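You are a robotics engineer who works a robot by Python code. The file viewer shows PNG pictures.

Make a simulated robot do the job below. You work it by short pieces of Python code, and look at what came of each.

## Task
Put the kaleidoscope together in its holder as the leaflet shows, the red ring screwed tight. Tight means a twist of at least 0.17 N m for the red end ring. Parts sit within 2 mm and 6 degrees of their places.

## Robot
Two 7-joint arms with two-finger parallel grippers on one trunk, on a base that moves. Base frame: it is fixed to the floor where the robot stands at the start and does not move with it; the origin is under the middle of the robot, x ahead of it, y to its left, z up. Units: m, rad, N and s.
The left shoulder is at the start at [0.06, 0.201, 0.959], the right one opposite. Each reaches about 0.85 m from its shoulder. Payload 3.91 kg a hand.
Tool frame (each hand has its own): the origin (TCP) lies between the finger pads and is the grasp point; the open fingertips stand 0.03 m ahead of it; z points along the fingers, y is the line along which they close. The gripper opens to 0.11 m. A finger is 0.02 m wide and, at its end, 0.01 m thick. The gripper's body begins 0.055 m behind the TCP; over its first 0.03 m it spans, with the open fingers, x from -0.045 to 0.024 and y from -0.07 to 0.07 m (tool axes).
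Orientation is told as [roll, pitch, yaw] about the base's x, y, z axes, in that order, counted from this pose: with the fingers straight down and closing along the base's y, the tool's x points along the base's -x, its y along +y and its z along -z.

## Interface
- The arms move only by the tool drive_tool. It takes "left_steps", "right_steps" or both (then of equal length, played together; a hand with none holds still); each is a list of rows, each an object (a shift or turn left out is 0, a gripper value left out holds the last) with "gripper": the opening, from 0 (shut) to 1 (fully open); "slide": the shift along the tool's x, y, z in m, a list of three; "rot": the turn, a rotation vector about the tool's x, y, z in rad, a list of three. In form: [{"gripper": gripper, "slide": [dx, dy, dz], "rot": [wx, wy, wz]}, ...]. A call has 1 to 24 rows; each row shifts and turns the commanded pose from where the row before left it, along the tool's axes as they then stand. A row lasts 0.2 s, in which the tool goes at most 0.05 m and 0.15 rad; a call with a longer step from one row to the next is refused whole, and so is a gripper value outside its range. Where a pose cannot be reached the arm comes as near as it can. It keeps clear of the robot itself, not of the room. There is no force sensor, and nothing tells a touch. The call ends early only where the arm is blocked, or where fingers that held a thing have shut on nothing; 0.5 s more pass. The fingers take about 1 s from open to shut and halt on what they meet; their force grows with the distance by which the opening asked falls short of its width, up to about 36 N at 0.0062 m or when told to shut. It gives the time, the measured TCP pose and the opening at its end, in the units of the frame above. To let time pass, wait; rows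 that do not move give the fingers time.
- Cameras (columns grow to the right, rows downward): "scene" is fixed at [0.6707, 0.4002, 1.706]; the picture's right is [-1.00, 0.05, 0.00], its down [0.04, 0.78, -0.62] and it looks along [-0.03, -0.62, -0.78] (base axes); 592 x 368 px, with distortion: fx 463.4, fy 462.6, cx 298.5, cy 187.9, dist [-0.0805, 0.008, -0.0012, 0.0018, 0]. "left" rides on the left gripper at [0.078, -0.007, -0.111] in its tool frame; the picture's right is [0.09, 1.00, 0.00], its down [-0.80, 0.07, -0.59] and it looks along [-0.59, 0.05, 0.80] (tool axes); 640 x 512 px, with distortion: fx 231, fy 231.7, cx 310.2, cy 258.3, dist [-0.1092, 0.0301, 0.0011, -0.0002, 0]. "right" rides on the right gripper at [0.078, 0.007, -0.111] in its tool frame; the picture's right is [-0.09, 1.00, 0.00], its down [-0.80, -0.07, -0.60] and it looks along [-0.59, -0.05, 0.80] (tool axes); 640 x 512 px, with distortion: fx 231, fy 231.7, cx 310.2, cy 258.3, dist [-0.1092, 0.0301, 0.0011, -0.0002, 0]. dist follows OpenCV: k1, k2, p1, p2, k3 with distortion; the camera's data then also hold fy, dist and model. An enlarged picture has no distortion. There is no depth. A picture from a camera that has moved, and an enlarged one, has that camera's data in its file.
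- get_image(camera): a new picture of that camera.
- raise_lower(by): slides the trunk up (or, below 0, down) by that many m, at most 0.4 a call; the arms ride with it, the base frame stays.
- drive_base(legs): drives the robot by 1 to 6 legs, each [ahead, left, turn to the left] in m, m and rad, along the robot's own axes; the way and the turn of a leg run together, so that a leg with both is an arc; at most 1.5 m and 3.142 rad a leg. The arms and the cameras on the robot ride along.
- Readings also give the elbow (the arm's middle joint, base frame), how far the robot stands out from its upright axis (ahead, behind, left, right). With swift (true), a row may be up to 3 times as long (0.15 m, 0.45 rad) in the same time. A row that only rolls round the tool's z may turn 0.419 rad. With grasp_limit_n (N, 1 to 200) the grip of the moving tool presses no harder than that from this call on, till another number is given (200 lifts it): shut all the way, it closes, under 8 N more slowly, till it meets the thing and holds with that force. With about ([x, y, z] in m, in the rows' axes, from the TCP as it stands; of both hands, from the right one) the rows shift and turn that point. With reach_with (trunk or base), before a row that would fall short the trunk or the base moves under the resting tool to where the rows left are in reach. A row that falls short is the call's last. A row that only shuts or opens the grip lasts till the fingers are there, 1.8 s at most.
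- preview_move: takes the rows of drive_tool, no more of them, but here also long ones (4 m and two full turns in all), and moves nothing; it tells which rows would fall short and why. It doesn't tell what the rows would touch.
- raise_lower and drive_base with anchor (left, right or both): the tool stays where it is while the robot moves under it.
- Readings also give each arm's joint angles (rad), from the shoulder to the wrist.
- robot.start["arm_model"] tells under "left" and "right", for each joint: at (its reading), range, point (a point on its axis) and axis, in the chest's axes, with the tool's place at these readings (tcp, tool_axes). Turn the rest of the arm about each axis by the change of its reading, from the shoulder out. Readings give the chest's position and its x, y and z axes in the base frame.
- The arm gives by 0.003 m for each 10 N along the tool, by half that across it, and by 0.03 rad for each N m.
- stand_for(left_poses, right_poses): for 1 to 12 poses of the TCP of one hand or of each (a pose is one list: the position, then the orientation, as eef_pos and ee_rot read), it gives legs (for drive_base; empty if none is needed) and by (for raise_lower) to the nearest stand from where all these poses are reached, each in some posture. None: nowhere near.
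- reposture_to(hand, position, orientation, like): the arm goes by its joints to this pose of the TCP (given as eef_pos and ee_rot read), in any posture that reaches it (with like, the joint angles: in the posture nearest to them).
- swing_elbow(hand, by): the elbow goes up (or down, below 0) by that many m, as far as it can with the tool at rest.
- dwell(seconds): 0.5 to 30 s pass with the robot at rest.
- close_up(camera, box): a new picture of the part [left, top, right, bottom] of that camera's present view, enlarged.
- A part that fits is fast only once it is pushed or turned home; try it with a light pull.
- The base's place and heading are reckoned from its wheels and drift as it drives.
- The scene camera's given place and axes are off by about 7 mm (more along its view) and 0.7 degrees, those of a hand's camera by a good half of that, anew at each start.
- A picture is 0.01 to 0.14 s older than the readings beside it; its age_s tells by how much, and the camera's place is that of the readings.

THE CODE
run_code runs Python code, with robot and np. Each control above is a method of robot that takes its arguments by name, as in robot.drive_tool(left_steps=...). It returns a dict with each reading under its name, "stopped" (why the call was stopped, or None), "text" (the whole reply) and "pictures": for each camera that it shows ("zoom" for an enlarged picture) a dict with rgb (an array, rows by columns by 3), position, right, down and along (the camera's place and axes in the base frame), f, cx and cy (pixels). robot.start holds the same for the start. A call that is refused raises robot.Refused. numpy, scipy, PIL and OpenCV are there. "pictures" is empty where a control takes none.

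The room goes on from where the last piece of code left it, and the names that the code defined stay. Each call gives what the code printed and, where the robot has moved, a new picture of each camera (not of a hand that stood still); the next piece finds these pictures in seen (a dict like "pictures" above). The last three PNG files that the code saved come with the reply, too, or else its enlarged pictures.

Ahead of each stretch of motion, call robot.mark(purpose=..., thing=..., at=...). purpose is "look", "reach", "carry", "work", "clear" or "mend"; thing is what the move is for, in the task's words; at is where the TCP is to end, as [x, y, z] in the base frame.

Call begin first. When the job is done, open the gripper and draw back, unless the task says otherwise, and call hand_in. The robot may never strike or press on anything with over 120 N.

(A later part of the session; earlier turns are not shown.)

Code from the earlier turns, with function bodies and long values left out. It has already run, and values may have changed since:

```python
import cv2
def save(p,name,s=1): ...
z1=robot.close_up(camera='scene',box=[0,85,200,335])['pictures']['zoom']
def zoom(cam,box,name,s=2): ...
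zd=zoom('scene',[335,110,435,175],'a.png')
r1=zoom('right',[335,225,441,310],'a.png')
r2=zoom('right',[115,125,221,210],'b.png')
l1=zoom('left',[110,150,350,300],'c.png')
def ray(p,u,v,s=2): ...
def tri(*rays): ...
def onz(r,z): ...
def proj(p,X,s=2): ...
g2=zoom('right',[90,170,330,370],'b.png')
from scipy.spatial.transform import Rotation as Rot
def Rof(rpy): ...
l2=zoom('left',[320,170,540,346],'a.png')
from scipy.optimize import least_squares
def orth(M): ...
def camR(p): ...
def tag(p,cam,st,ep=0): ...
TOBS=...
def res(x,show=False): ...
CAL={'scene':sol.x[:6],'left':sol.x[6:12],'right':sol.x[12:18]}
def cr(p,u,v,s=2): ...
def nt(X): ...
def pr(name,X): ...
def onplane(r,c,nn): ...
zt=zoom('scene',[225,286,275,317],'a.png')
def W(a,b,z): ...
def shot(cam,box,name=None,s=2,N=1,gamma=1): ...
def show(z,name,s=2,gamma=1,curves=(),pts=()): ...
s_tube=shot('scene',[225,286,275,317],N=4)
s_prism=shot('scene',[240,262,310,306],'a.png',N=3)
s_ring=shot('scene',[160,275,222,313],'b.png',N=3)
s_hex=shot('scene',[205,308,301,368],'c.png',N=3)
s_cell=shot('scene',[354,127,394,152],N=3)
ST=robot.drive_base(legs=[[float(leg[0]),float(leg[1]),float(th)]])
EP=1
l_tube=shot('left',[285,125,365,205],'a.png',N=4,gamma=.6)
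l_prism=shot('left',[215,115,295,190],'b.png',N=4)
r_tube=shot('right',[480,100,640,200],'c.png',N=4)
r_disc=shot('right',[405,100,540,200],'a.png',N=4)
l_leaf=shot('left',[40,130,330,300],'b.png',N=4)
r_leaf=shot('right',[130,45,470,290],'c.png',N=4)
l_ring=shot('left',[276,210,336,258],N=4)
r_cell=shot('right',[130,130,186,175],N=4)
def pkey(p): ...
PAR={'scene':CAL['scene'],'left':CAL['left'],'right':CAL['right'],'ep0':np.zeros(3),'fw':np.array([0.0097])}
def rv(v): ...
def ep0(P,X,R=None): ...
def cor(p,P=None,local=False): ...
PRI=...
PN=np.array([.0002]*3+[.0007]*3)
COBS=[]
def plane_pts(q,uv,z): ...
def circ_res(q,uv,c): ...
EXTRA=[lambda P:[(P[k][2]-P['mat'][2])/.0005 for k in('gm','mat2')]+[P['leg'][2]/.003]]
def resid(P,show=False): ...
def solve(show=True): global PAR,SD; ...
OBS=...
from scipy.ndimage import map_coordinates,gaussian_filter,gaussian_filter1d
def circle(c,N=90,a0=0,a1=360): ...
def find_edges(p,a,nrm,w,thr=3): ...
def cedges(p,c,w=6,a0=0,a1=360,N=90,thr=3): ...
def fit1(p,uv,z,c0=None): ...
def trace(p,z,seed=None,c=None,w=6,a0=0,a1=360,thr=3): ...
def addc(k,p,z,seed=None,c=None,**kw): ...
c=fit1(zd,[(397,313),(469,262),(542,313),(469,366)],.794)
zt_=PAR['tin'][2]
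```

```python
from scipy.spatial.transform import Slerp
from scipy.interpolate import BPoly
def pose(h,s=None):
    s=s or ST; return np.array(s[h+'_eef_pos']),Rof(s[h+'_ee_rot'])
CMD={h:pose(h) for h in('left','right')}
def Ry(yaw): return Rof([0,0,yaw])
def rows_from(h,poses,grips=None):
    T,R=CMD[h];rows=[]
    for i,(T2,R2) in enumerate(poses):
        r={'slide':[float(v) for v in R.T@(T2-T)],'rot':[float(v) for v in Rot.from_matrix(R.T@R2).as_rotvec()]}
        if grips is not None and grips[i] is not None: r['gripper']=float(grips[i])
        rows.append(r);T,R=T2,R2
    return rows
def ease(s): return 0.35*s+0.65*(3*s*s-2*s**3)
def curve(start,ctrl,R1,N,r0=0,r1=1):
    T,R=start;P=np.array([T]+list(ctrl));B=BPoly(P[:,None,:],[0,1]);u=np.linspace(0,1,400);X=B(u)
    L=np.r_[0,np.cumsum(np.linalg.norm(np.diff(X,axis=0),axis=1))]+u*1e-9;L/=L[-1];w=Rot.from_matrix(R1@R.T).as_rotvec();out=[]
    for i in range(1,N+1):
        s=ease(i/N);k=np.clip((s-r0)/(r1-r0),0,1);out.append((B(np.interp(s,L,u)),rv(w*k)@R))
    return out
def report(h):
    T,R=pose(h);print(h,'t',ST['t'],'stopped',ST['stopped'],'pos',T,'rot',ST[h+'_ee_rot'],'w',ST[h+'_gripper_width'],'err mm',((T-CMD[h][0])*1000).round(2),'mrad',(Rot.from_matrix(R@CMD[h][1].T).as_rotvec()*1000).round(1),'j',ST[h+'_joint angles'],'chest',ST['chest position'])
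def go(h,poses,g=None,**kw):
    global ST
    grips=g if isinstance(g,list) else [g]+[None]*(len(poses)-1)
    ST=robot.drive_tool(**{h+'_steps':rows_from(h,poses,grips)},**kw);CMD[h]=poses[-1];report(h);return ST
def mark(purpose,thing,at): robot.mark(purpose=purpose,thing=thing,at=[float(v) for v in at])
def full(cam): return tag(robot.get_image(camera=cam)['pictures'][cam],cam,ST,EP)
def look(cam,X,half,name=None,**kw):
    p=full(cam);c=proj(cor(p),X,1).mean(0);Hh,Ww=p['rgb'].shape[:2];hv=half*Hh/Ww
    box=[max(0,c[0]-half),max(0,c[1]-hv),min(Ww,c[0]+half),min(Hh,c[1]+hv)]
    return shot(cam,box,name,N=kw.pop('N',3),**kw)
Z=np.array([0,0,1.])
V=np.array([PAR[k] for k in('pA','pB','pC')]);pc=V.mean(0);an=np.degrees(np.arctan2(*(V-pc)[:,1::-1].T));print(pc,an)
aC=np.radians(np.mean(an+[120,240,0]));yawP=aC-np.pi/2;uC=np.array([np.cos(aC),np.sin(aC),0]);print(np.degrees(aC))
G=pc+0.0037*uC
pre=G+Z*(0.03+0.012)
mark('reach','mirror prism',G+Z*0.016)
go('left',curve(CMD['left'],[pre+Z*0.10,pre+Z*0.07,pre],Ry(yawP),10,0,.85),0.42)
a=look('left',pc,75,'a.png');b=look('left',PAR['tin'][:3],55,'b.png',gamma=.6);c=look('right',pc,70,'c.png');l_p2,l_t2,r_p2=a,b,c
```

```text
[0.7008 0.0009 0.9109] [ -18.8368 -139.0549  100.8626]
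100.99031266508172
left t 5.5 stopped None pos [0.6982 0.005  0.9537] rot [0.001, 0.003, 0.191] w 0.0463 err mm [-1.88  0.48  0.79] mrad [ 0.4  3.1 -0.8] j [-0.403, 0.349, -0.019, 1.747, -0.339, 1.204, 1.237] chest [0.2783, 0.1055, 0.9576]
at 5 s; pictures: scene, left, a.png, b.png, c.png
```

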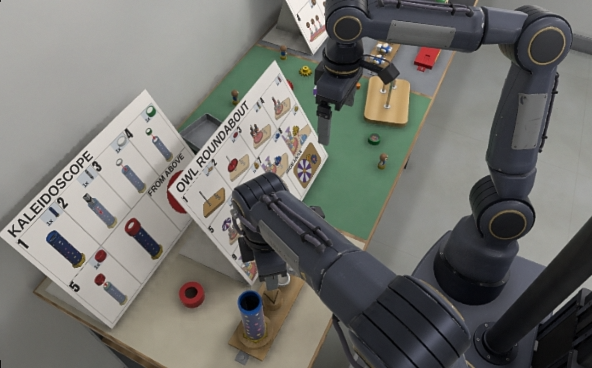

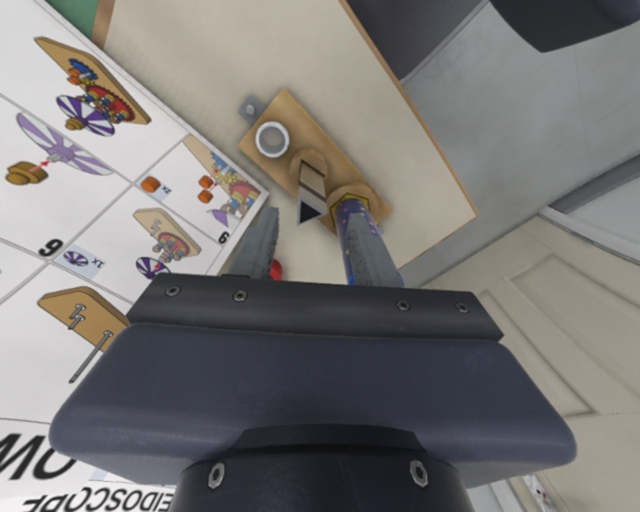

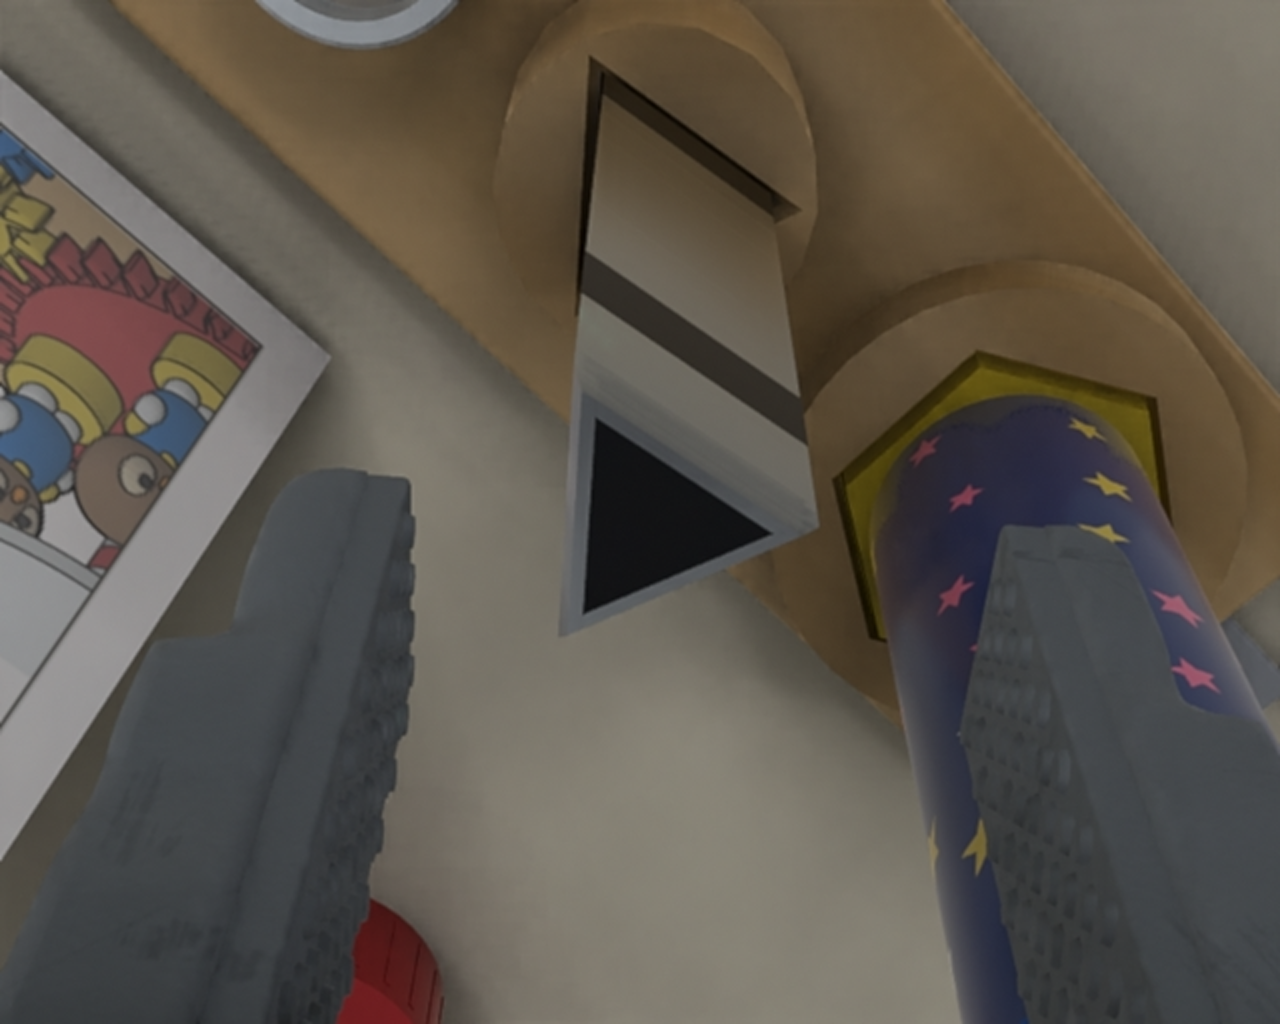

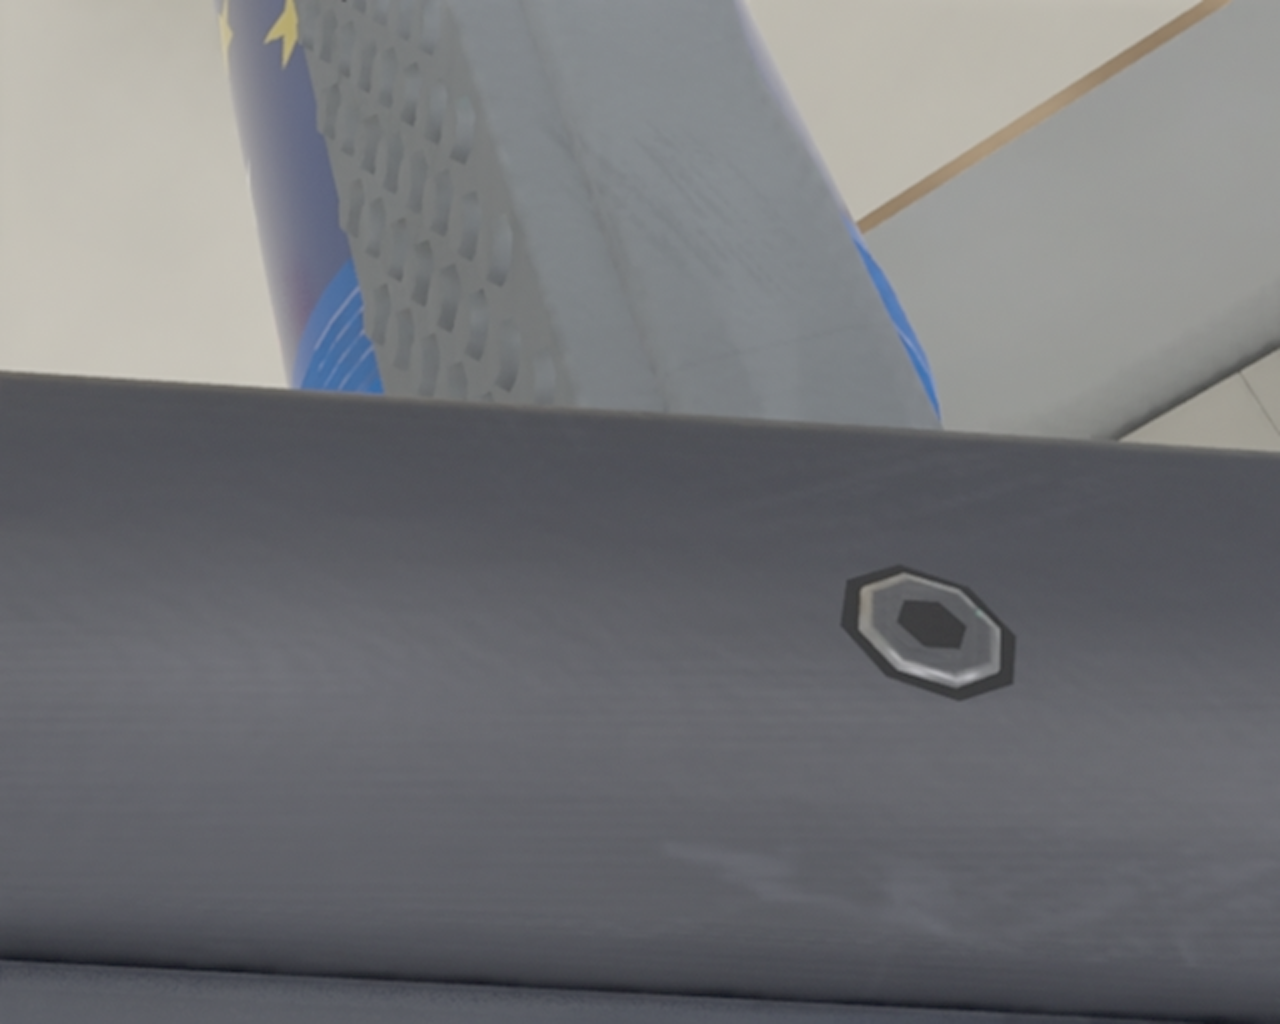

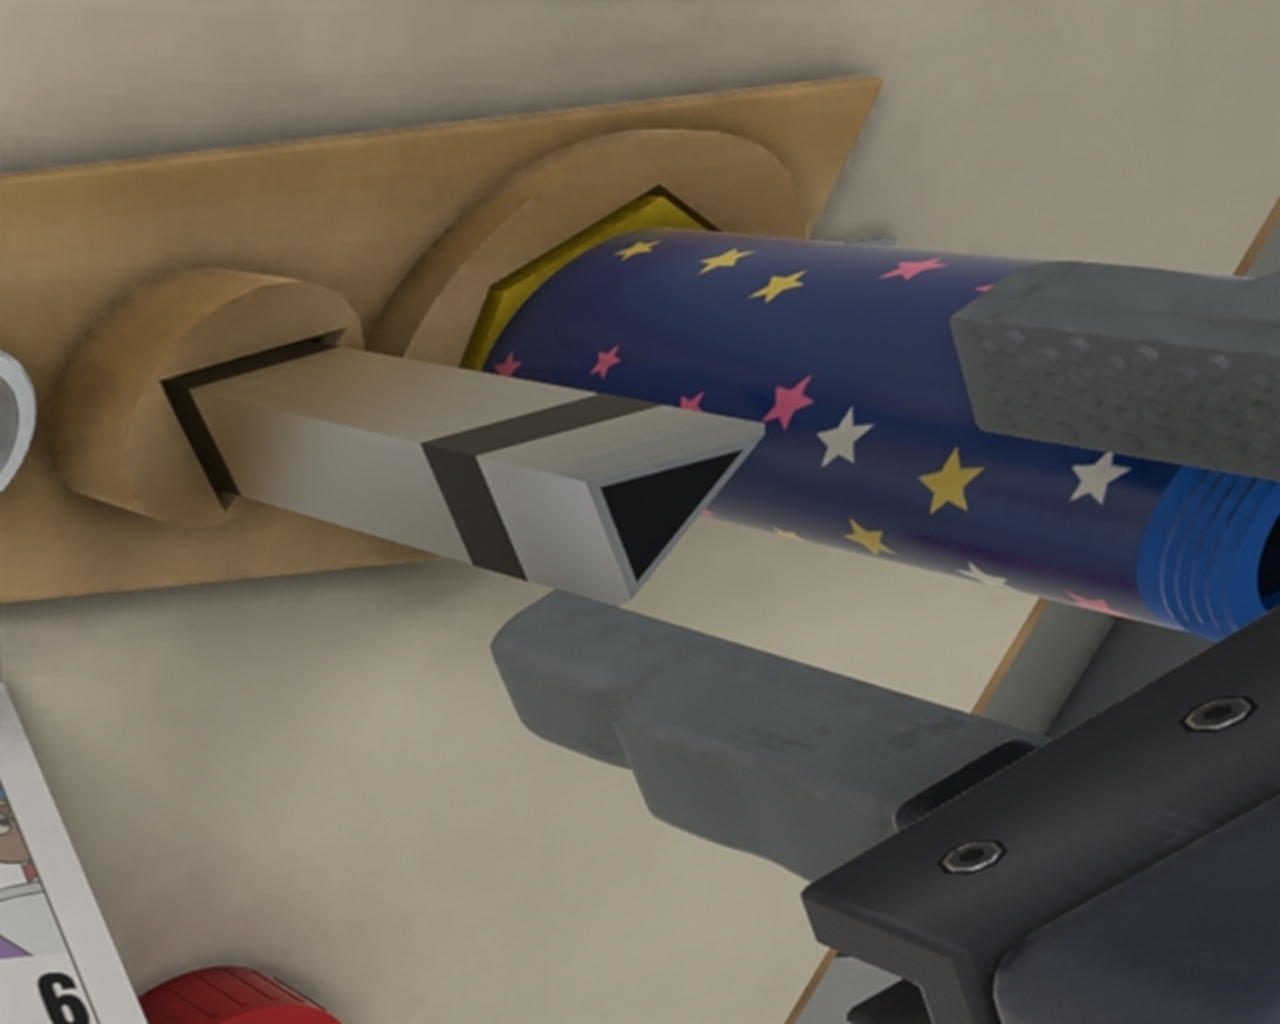

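```python
new=[('pA',l_p2,583,614),('pB',l_p2,596,417),('pC',l_p2,774,534),('sk1',l_p2,800,209),('sk2',l_p2,589,55),('lc',l_p2,331,357),('hx3',l_p2,977,350),('hx1',l_p2,1158,397)]
for k,p,u,v in new: print(k,proj(cor(p),PAR[k])[0]-[u,v])
for k,u,v in[('pA',637,582),('pB',599,487),('pC',743,449),('sk2',161,381)]: print(k,proj(cor(r_p2),PAR[k])[0]-[u,v])
print(ST['right_eef_pos'],ST['right_ee_rot'],ST['robot x, y, heading'])
OBS+=new+[(k,r_p2,u,v) for k,u,v in[('pA',637,582),('pB',599,487),('pC',743,449),('sk2',161,381),('hx1',660,184)]]
l_d2=look('left',PAR['din'][:3],40,'a.png')
addc('din',l_d2,PAR['din'][2],c=PAR['din'],w=10)
TOBS+=[('left',(.01,.02315,.03),r_p2,951,320),('left',(-.01,.02315,.03),r_p2,978,428)]
solve()
for k in('tin','din','pA','pB','pC'): print(k,PAR[k]*1000,SD[k]*1000)
```

```text
pA [-8.4145  3.7337]
pB [-9.8371  1.5804]
pC [-9.2855  1.2449]
sk1 [-3.6588  2.3155]
sk2 [-3.9467  2.2802]
lc [-5.8607  2.015 ]
hx3 [-4.448   1.8108]
hx1 [-3.9186  4.0887]
pA [1.892  0.7568]
pB [2.2937 0.8788]
pC [0.7796 0.9167]
sk2 [ 0.174  -0.3643]
[0.5585, -0.2376, 1.1017] [0.001, 0.002, -0.513] [0.2776, 0.1053, -0.513]
left [679.09 -43.58 803.53  13.92] 89 0.36
tab1 scene 0 [-1.1  2.5]
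cell scene 0 [0.9 2.3]
right (-0.01, -0.055, 0.03) scene [ 4.6 -0.8]
right (0.01, -0.055, 0.03) scene [-0.7 -1. ]
right (-0.01, -0.055, 0.03) right [2.1 2.9]
right (0.01, -0.055, 0.03) right [ 2.4 -2.5]
right (-0.01, 0.055, 0.03) right [-0.8 -0.1]
right (0.01, 0.055, 0.03) right [-2.3  2.2]
left (-0.01, -0.055, 0.03) left [0.1 4. ]
left (0.01, -0.055, 0.03) left [1.  3.9]
left (-0.01, 0.055, 0.03) left [-0.5  2.1]
left (0.01, 0.055, 0.03) left [-2.9  3.1]
left (0.01, 0.02315, 0.03) right [-2.9 -9. ]
left (-0.01, 0.02315, 0.03) right [-0.7 -4.7]
circ tin left 90 0.01 0.29
circ tin scene 90 -0.16 0.36
circ tin right 86 0.36 0.31
circ din left 90 -0.1 0.32
circ din right 90 0.16 0.22
circ din right 90 0.36 0.32
circ din scene 90 -0.04 0.14
circ rout scene 82 0.05 0.31
circ rout left 83 -0.03 0.3
circ cout scene 86 -0.18 0.39
circ cout right 78 0.27 0.31
circ din left 89 -0.09 0.26
chi2 207.51873244568546 1362 167
scene [ -2.99   4.06  -9.45 -15.53   9.23  -1.86] [0.9  0.92 0.91 0.98 1.01 0.84]
left [-0.21  4.17  3.04  3.54  0.62  1.49] [0.22 0.19 0.25 0.96 0.95 0.86]
right [ 0.35  1.58 10.13 -2.03  0.38  1.78] [0.22 0.2  0.28 0.95 0.92 0.76]
ep0 [-1.24  0.68 -1.06] [0.39 0.74 1.02]
fw [9.57] [0.09]
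('right', array([ 0.4151, -0.1624,  1.1015])) [-0.06  0.07  0.09  0.53 -0.38 -0.03] [0.18 0.19 0.18 0.61 0.6  0.64]
('left', array([0.4107, 0.1763, 1.0959])) [-0.14 -0.09  0.08 -0.83  0.12 -0.69] [0.19 0.2  0.19 0.57 0.61 0.61]
('left', array([0.7201, 0.0589, 1.0952])) [-0.34  0.35 -0.41  0.52  0.2   1.19] [0.16 0.18 0.17 0.54 0.57 0.56]
('right', array([ 0.5589, -0.2376,  1.1016])) [-0.13 -0.01  0.    0.17  0.65 -0.5 ] [0.18 0.17 0.17 0.54 0.57 0.58]
('left', array([0.6982, 0.005 , 0.9537])) [-0.36 -0.02 -0.02  0.61 -0.01 -0.58] [0.15 0.14 0.17 0.59 0.61 0.6 ]
('right', array([ 0.5585, -0.2376,  1.1017])) [-0.12  0.01 -0.02 -0.44  0.06  0.56] [0.18 0.18 0.19 0.56 0.61 0.61]
tin [736.4722  67.4889 939.0653  18.0179] [0.2146 0.1906 0.2798 0.024 ]
din [678.2073 -43.6477 802.2823  13.9882] [0.2136 0.1833 0.3928 0.0205]
pA [710.1695  -1.8791 909.9704] [0.1962 0.1629 0.2978]
pB [691.7278  -5.5223 909.9208] [0.1842 0.1608 0.2948]
pC [697.8675  12.2865 909.9207] [0.1896 0.1704 0.293 ]
at 5 s; pictures: a.png
```

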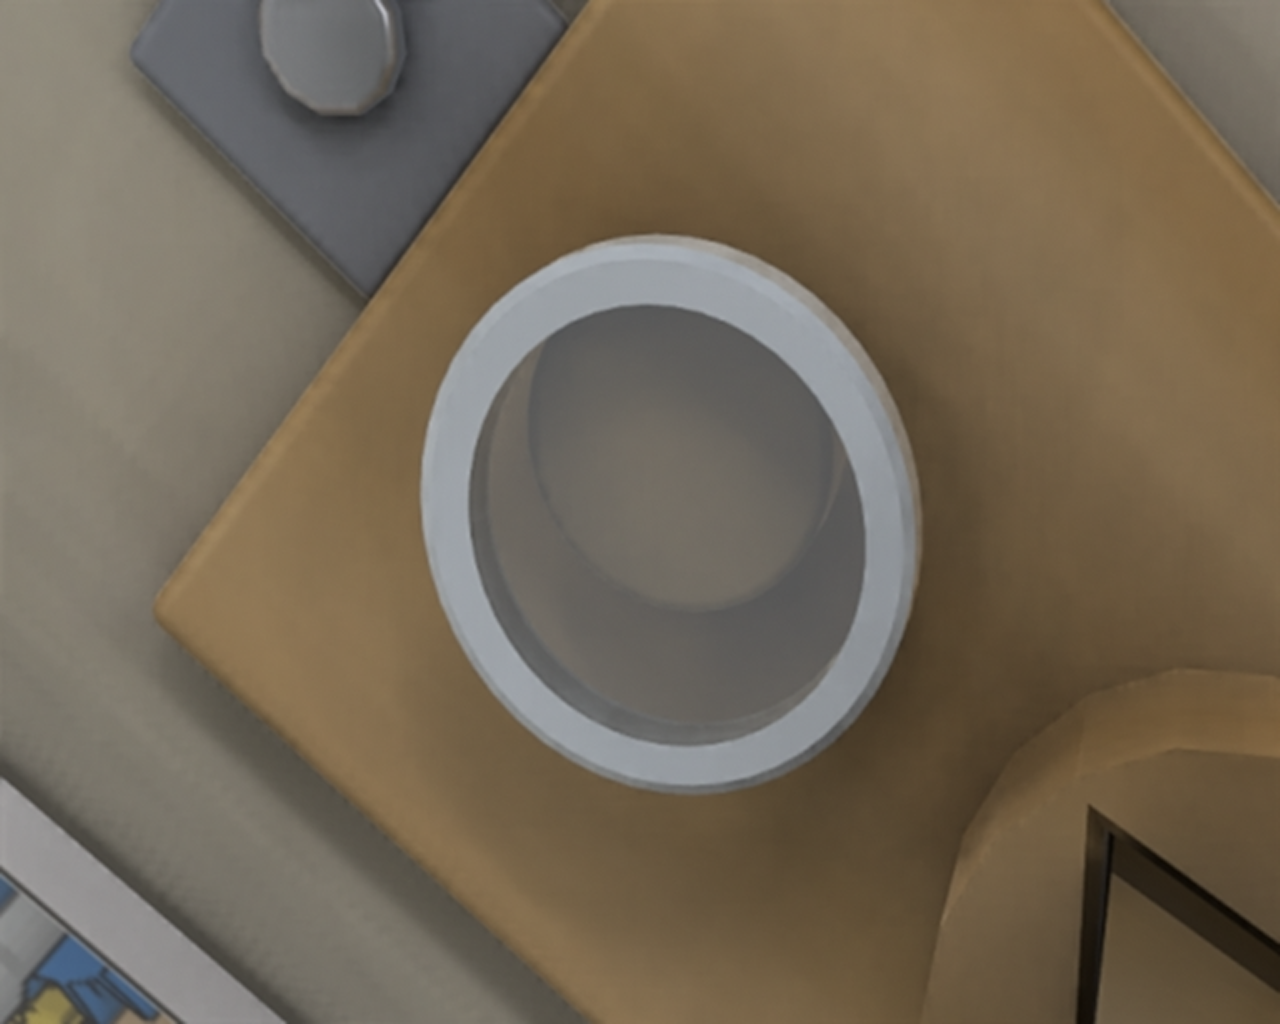

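```python
PN=np.array([.0006]*3+[.0015]*3)
TOBS+=[('left',(.01,.02315,.03),l_p2,1001,526),('left',(.01,-.02315,.03),l_p2,410,478)]
def true_pose(p,P=None):
    P=P or PAR;T,R=p['T'][p['cam']];e=P[pkey(p)];return T+e[:3],rv(e[3:])@R
XOBS=[(l_p2,q,p,u,v) for h,q,p,u,v in TOBS if p is r_p2];TOBS=[o for o in TOBS if o[2] is not r_p2]
def xres(P):
    r=[]
    for hp,q,p,u,v in XOBS:
        T,R=true_pose(hp,P);r+=list((proj(cor(p,P),T+R@np.array([np.sign(q[0])*P['fw'][0],q[1],q[2]]))[0]-[u,v])/2)
    return r
EXTRA.append(xres)
solve();print(xres(PAR))
V=np.array([PAR[k] for k in('pA','pB','pC')]);pc=V.mean(0);an=np.degrees(np.arctan2(*(V-pc)[:,1::-1].T))
aC=np.radians(np.mean(an+[120,240,0]));yawP=aC-np.pi/2;uC=np.array([np.cos(aC),np.sin(aC),0]);print(pc,np.degrees(aC))
print('socket',np.mean([PAR[k] for k in('sk1','sk2','sk3')],0))
for a,b in [((587,251),(422,443)),((581,291),(477,456)),((803,398),(597,395)),((808,445),(657,406))]:
    X,e=tri(cr(l_p2,*a),cr(r_p2,*b));print('band',(X-pc)*1000,np.linalg.norm((X-pc)[:2])*1000,e)
T,R=true_pose(l_p2);print('prism in tool',R.T@(pc-T)*1000,Rot.from_matrix(R@Ry(yawP).T).as_rotvec())
```

```text
tab1 scene 0 [-1.1  2.5]
cell scene 0 [1.  2.3]
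right (-0.01, -0.055, 0.03) scene [ 6.1 -1.4]
right (0.01, -0.055, 0.03) scene [-3.7 -1.6]
right (-0.01, -0.055, 0.03) right [-0.1 -0.6]
right (0.01, -0.055, 0.03) right [ 2.1 -0.1]
right (-0.01, 0.055, 0.03) right [ 0.3 -3.6]
right (0.01, 0.055, 0.03) right [-1.8  5. ]
left (-0.01, -0.055, 0.03) left [-0.3  7. ]
left (0.01, -0.055, 0.03) left [ 1.4 14.3]
left (-0.01, 0.055, 0.03) left [-0.2  6.3]
left (0.01, 0.055, 0.03) left [-4.6 14.6]
left (0.01, 0.02315, 0.03) left [ -4.3 -11.7]
left (0.01, -0.02315, 0.03) left [  3.4 -11.1]
circ tin left 90 0.11 0.21
circ tin scene 90 -0.18 0.32
circ tin right 86 0.23 0.19
circ din left 90 -0.04 0.25
circ din right 90 0.14 0.27
circ din right 90 0.28 0.31
circ din scene 90 -0.02 0.14
circ rout scene 82 0.06 0.27
circ rout left 83 -0.05 0.3
circ cout scene 86 -0.11 0.36
circ cout right 78 0.16 0.31
circ din left 89 -0.11 0.27
chi2 355.9525512823046 1366 167
scene [ -0.94   5.17  -6.68 -14.22   6.98  -1.53] [1.27 1.22 1.48 1.31 1.43 1.35]
left [-0.03  2.86  2.88  1.06  0.07  0.12] [0.26 0.25 0.27 1.52 1.47 1.23]
right [ 0.29  1.26 10.48 -4.4   1.01  1.38] [0.29 0.28 0.33 1.57 1.47 1.27]
ep0 [-0.44  0.68 -0.34] [0.65 1.08 1.59]
fw [9.07] [0.08]
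('right', array([ 0.4151, -0.1624,  1.1015])) [-0.72 -0.43  0.06 -0.11 -0.07 -0.39] [0.43 0.48 0.4  1.16 1.18 1.27]
('left', array([0.4107, 0.1763, 1.0959])) [-0.42 -0.36  0.2  -1.18  0.27 -0.85] [0.51 0.55 0.52 1.08 1.17 1.19]
('left', array([0.7201, 0.0589, 1.0952])) [ 0.01 -0.34 -0.47  0.79  0.07  1.52] [0.4  0.43 0.39 1.05 1.07 1.03]
('right', array([ 0.5589, -0.2376,  1.1016])) [-0.16  0.33  0.16  0.28  0.38 -0.09] [0.44 0.42 0.38 1.05 1.11 1.14]
('left', array([0.6982, 0.005 , 0.9537])) [ 0.4  -0.2   0.77  0.53  0.2  -1.13] [0.38 0.37 0.4  1.11 1.11 1.09]
('right', array([ 0.5585, -0.2376,  1.1017])) [-0.26  0.18  0.43 -0.33 -0.3   0.89] [0.48 0.46 0.48 1.12 1.22 1.26]
[np.float64(0.09984187938789546), np.float64(-1.4902778225857674), np.float64(0.11879661262787522), np.float64(-2.1942322512832106)]
[0.6997 0.0013 0.9107] 101.09948501202534
socket [0.6997 0.0014 0.8137]
band [-11.4667  -9.8359 -31.8877] 15.107290562475836 [0.0, 0.0]
band [-11.642  -10.0435 -19.5625] 15.375530721337645 [0.0, 0.0]
band [ -2.4691  15.1963 -33.4093] 15.395561828150779 [0.1, 0.1]
band [ -2.4223  15.0724 -21.5876] 15.26581050728796 [0.0, 0.0]
prism in tool [-0.5896 -3.7344 43.7855] [ 0.0009  0.0033 -0.0039]
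at 5 s; pictures: none, as the robot has not moved
```

```python
r=robot.get_image(camera='left');print(r['text']);print(r.keys())
for p in(l1,l2,l_tube,l_p2,l_d2,g2,r_tube,r_p2):
    T,R=p['T'][p['cam']];print(p['cam'],R.T@(p['position']-T)*1000,Rot.from_matrix(R.T@camR(p)).as_rotvec(),p['position'])
print(r['pictures']['left']['position'])
```

```text
taken
dict_keys(['stopped', 'text', 'taken', 'pictures'])
left [  78.4   -9.  -111. ] [-0.513  -0.4691  1.4301] [0.3323 0.1673 1.2069]
left [  78.4   -9.  -111. ] [-0.513  -0.4691  1.4301] [0.3323 0.1673 1.2069]
left [  77.9166   -8.0234 -112.7892] [-0.5159 -0.4717  1.4288] [0.6487 0.09   1.2083]
left [  75.8204   -8.9229 -110.782 ] [-0.5153 -0.4691  1.4293] [ 0.6258 -0.0182  1.0647]
left [  75.8204   -8.9229 -110.782 ] [-0.5153 -0.4691  1.4293] [ 0.6258 -0.0182  1.0647]
right [  79.7419    7.0091 -111.4683] [-0.484  -0.5246  1.5976] [ 0.3357 -0.1552  1.2132]
right [  78.1889    6.693  -111.1372] [-0.4812 -0.5262  1.5977] [ 0.4942 -0.1936  1.2129]
right [  78.276     6.6439 -111.1371] [-0.4816 -0.5263  1.5975] [ 0.4937 -0.1936  1.213 ]
[ 0.6258 -0.0182  1.0647]
at 5 s; pictures: none, as the robot has not moved
```

```python
MOUNT={'left':(np.array([.078,-.007,-.111]),rv([-.5147,-.47,1.4294])),'right':(np.array([.078,.007,-.111]),rv([-.4826,-.5254,1.5976]))}
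def fixp(p):
    if p['cam']=='scene' or 'raw' in p: return p
    h=p['cam'];m,M=MOUNT[h];T,R=p['T'][h];Rc=camR(p);p['raw']=(T,R,np.array(p['position']),Rc)
    R2=Rc@M.T;R=orth(R+R2);T=(T+p['position']-R@m)/2
    p['T']=dict(p['T']);p['T'][h]=(T,R);p['position']=T+R@m;p['right'],p['down'],p['along']=(R@M).T
    p.pop('_R',None);p.pop('_k',None);return p
for p in [v for v in list(globals().values()) if isinstance(v,dict) and 'cam' in v and 'rgb' in v]: fixp(p)
tag0=tag
def tag(p,cam,st,ep=1): return fixp(tag0(p,cam,st,ep))
for k in [k for k in PAR if isinstance(k,tuple)]: del PAR[k]
PN=np.array([.0007]*3+[.0015]*3)
solve();print(np.round(xres(PAR),1))
V=np.array([PAR[k] for k in('pA','pB','pC')]);pc=V.mean(0);an=np.degrees(np.arctan2(*(V-pc)[:,1::-1].T))
aC=np.radians(np.mean(an+[120,240,0]));yawP=aC-np.pi/2;uC=np.array([np.cos(aC),np.sin(aC),0]);print(pc,np.degrees(aC))
print('socket',np.mean([PAR[k] for k in('sk1','sk2','sk3')],0))
T,R=true_pose(l_p2);print(T,CMD['left'][0],'prism in tool',R.T@(pc-T)*1000,Rot.from_matrix(R@Ry(yawP).T).as_rotvec())
```

```text
tab1 scene 0 [-1.1  2.5]
cell scene 0 [1.1 2.2]
right (-0.01, -0.055, 0.03) scene [ 3.2 -1.1]
right (0.01, -0.055, 0.03) scene [-2.1 -1.6]
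right (-0.01, -0.055, 0.03) right [0.7 2.6]
right (0.01, -0.055, 0.03) right [ 0.5 -2. ]
right (-0.01, 0.055, 0.03) right [ 0.8 -1.7]
right (0.01, 0.055, 0.03) right [-0.9  0.9]
left (-0.01, -0.055, 0.03) left [-1.3  1. ]
left (0.01, -0.055, 0.03) left [-0.9  1.6]
left (-0.01, 0.055, 0.03) left [ 1.2 -1.1]
left (0.01, 0.055, 0.03) left [-1.2  0.4]
left (0.01, 0.02315, 0.03) left [-4.6 -2.4]
left (0.01, -0.02315, 0.03) left [ 5.8 -0.1]
circ tin left 90 0.13 0.2
circ tin scene 90 -0.2 0.29
circ tin right 86 0.22 0.19
circ din left 90 -0.0 0.25
circ din right 90 0.17 0.27
circ din right 90 0.25 0.27
circ din scene 90 -0.0 0.14
circ rout scene 82 0.04 0.24
circ rout left 83 -0.03 0.29
circ cout scene 86 -0.05 0.37
circ cout right 78 0.06 0.32
circ din left 89 -0.14 0.26
chi2 140.01413185733583 1366 167
scene [ -2.02   6.11  -2.97 -12.87   9.23   1.06] [1.31 1.25 1.58 1.34 1.47 1.41]
left [-1.64  3.3   3.22  0.89 -2.86  1.7 ] [0.27 0.26 0.28 1.55 1.52 1.26]
right [ 0.86  0.08  9.32 -4.94 -2.19  3.3 ] [0.29 0.28 0.34 1.6  1.51 1.31]
ep0 [-0.5   1.76 -0.55] [0.69 1.12 1.6 ]
fw [9.49] [0.08]
('right', array([ 0.4142, -0.1624,  1.1017])) [-0.17 -0.57 -0.06  0.71 -0.84 -0.05] [0.47 0.53 0.44 1.17 1.19 1.28]
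('left', array([0.4105, 0.1753, 1.0959])) [-0.58 -0.5  -0.08 -0.79  0.94 -1.04] [0.57 0.63 0.58 1.1  1.18 1.21]
('left', array([0.7199, 0.0584, 1.0961])) [-0.02  0.12  0.03  0.18 -0.85  1.28] [0.46 0.48 0.42 1.07 1.08 1.04]
('right', array([ 0.5587, -0.2377,  1.1017])) [ 0.06 -0.18 -0.01  0.02  0.43 -0.24] [0.49 0.47 0.42 1.05 1.12 1.15]
('left', array([0.6994, 0.0043, 0.9536])) [-0.03  0.28  1.01  0.65  0.3  -1.05] [0.44 0.42 0.45 1.11 1.11 1.09]
('right', array([ 0.5583, -0.2377,  1.1018])) [-0.02 -0.26  0.4  -0.33  0.52 -0.22] [0.54 0.52 0.53 1.14 1.24 1.28]
[-0.2 -0.3  0.9  1.1]
[0.699  0.0005 0.9116] 100.9088194865758
socket [0.6989 0.0005 0.815 ]
[0.6994 0.0046 0.9546] [0.7001 0.0045 0.9529] prism in tool [ 1.0082 -4.0211 42.9802] [ 0.0014  0.0036 -0.0002]
at 5 s; pictures: none, as the robot has not moved
```

```python
CMD['left']=true_pose(l_p2)
G=pc+0.0038*uC+Z*(0.03-0.015)
mark('reach','mirror prism',G)
ps=curve(CMD['left'],[G+Z*0.015,G],Ry(yawP),4)
go('left',ps+[ps[-1]],[None]*4+[0.0],grasp_limit_n=14)
l_p3=look('left',pc-Z*0.03,85,'a.png');r_p3=look('right',pc-Z*.03,70,'b.png')
```

```text
left t 8.3 stopped None pos [0.6991 0.0043 0.926 ] rot [-0.003, -0.006, 0.188] w 0.0216 err mm [ 0.8   0.07 -0.61] mrad [-1.8 -6.5 -2.4] j [-0.394, 0.38, -0.03, 1.803, -0.358, 1.11, 1.251] chest [0.2783, 0.1055, 0.9576]
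at 8 s; pictures: scene, left, a.png, b.png
```

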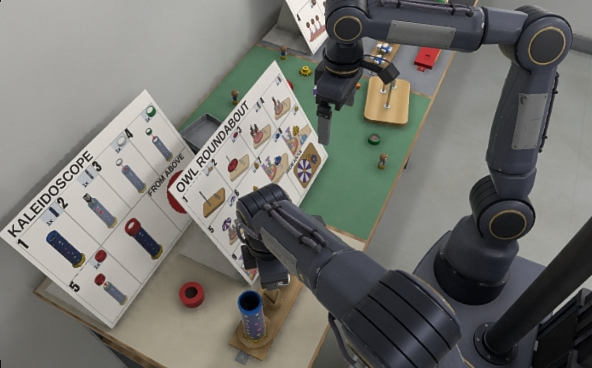

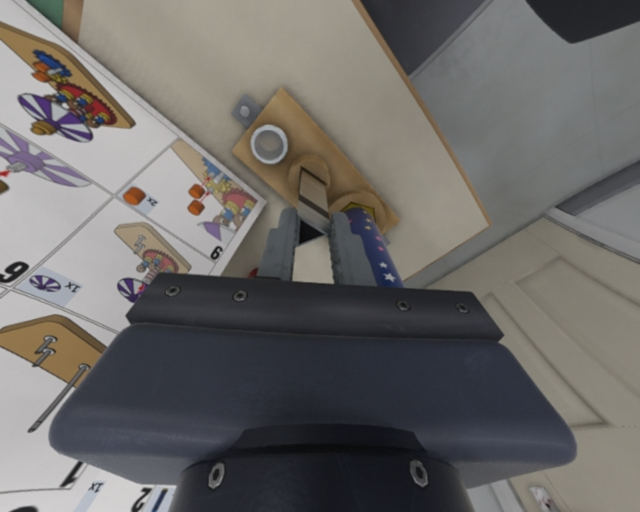

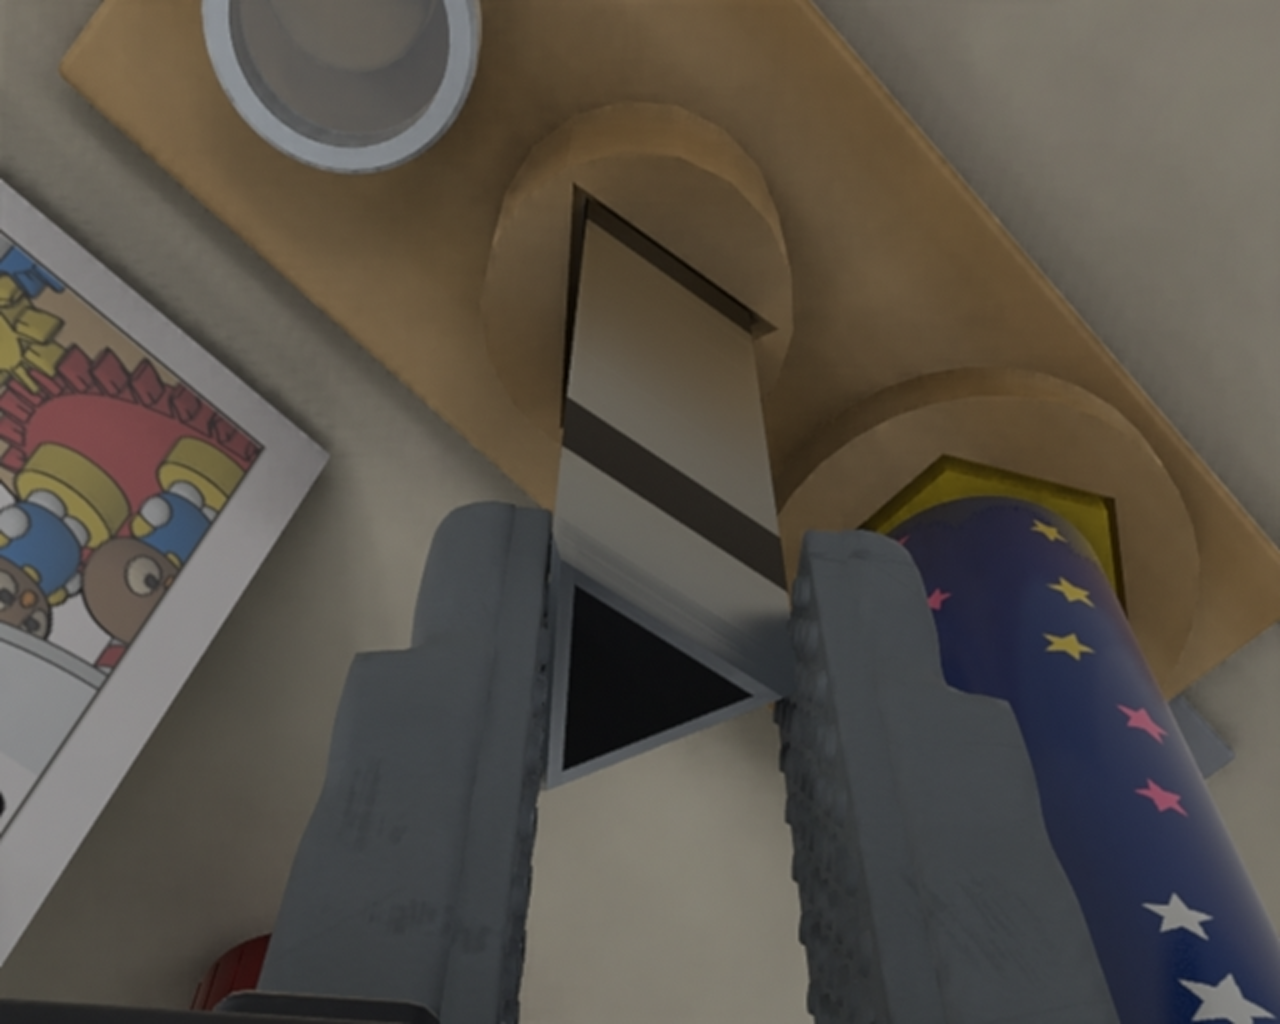

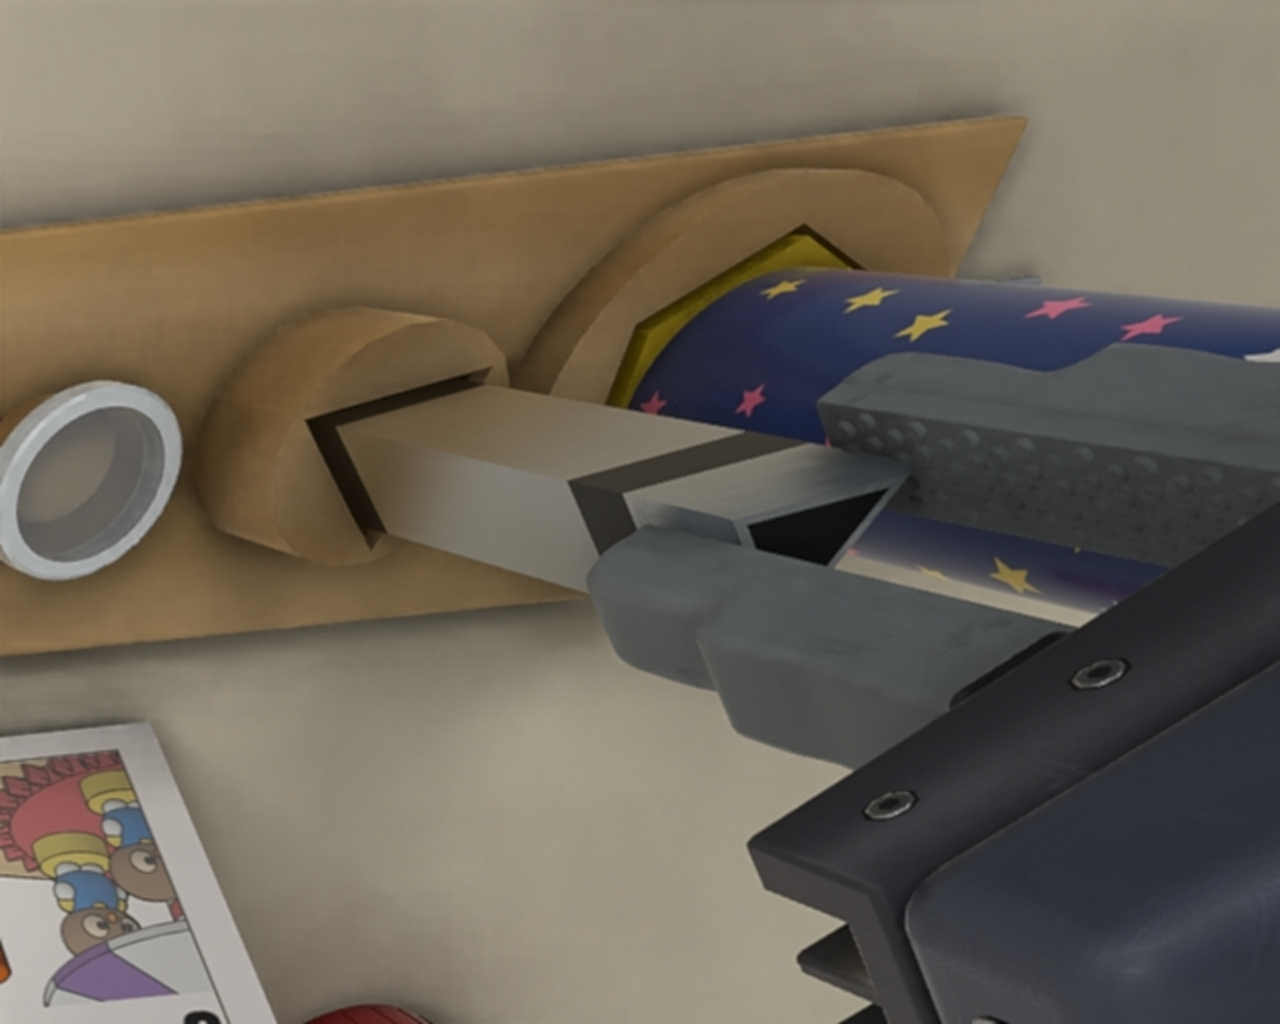

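```python
angs=[]
for p,a,b in [(zt,(476,270),(476,570)),(zt,(490,257),(812,409)),(zt,(795,456),(580,590)),(l_tube,(522,563),(499,820)),(l_tube,(578,541),(783,692)),(l_tube,(781,708),(510,830))]:
    d=onz(cr(p,*b),.9265)-onz(cr(p,*a),.9265);angs.append((np.degrees(np.arctan2(d[1],d[0])))%60+30)
print(angs,PAR['tin']);aH=np.radians(np.mean(angs));yawH=aH-np.pi/2;uH=np.array([np.cos(aH),np.sin(aH),0])
TC=PAR['tin'][:3].copy()
G2=TC+0.0038*uH;G2[2]=1.099
mark('carry','mirror prism',TC+0.0038*uH+Z*0.0315)
top=G.copy();top[2]=1.125
ps=curve(CMD['left'],[G+Z*.08,G+Z*.14,top,top+Z*.005,G2+Z*.025,G2],Ry(yawH),17,.3,.92)
for T,R in ps: print((T-G)[:2]*1000,round(T[2]-.015-.133,3),round(np.linalg.norm((T-TC)[:2]),3))
go('left',ps)
l_i1=look('left',TC+Z*0.04,70,'a.png',gamma=.7);r_i1=look('right',TC+Z*.01,60,'b.png');s_i1=look('scene',TC+Z*.03,50,'c.png',gamma=.7)
```

```text
[np.float64(60.8633971603611), np.float64(60.954875139753), np.float64(61.20144346808158), np.float64(60.961697995600616), np.float64(60.81142487174514), np.float64(60.138834709933306)] [0.7353 0.0659 0.9405 0.0179]
[0. 0.] 0.786 0.072
[0. 0.] 0.796 0.072
[0.0002 0.0004] 0.808 0.072
[0.002  0.0033] 0.823 0.072
[0.0105 0.0175] 0.84 0.072
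[0.0419 0.07  ] 0.858 0.072
[0.1367 0.2284] 0.877 0.072
[0.3854 0.644 ] 0.897 0.071
[0.9812 1.6396] 0.917 0.07
[2.3473 3.9226] 0.937 0.067
[5.476 9.151] 0.955 0.061
[11.9424 19.9571] 0.968 0.049
[20.2906 33.908 ] 0.971 0.032
[27.8463 46.5345] 0.969 0.018
[33.84   56.5506] 0.964 0.006
[37.722  63.0379] 0.957 0.002
[38.8709 64.9578] 0.951 0.004
left t 12.2 stopped None pos [0.7352 0.069  1.0981] rot [0.004, 0.0, -0.501] w 0.0216 err mm [-1.97 -0.19 -0.9 ] mrad [ 3.5 -1.9  8.3] j [-0.305, 0.197, 0.047, 1.405, -0.342, 1.66, 0.353] chest [0.2783, 0.1056, 0.9577]
at 12 s; pictures: scene, left, a.png, b.png, c.png
```

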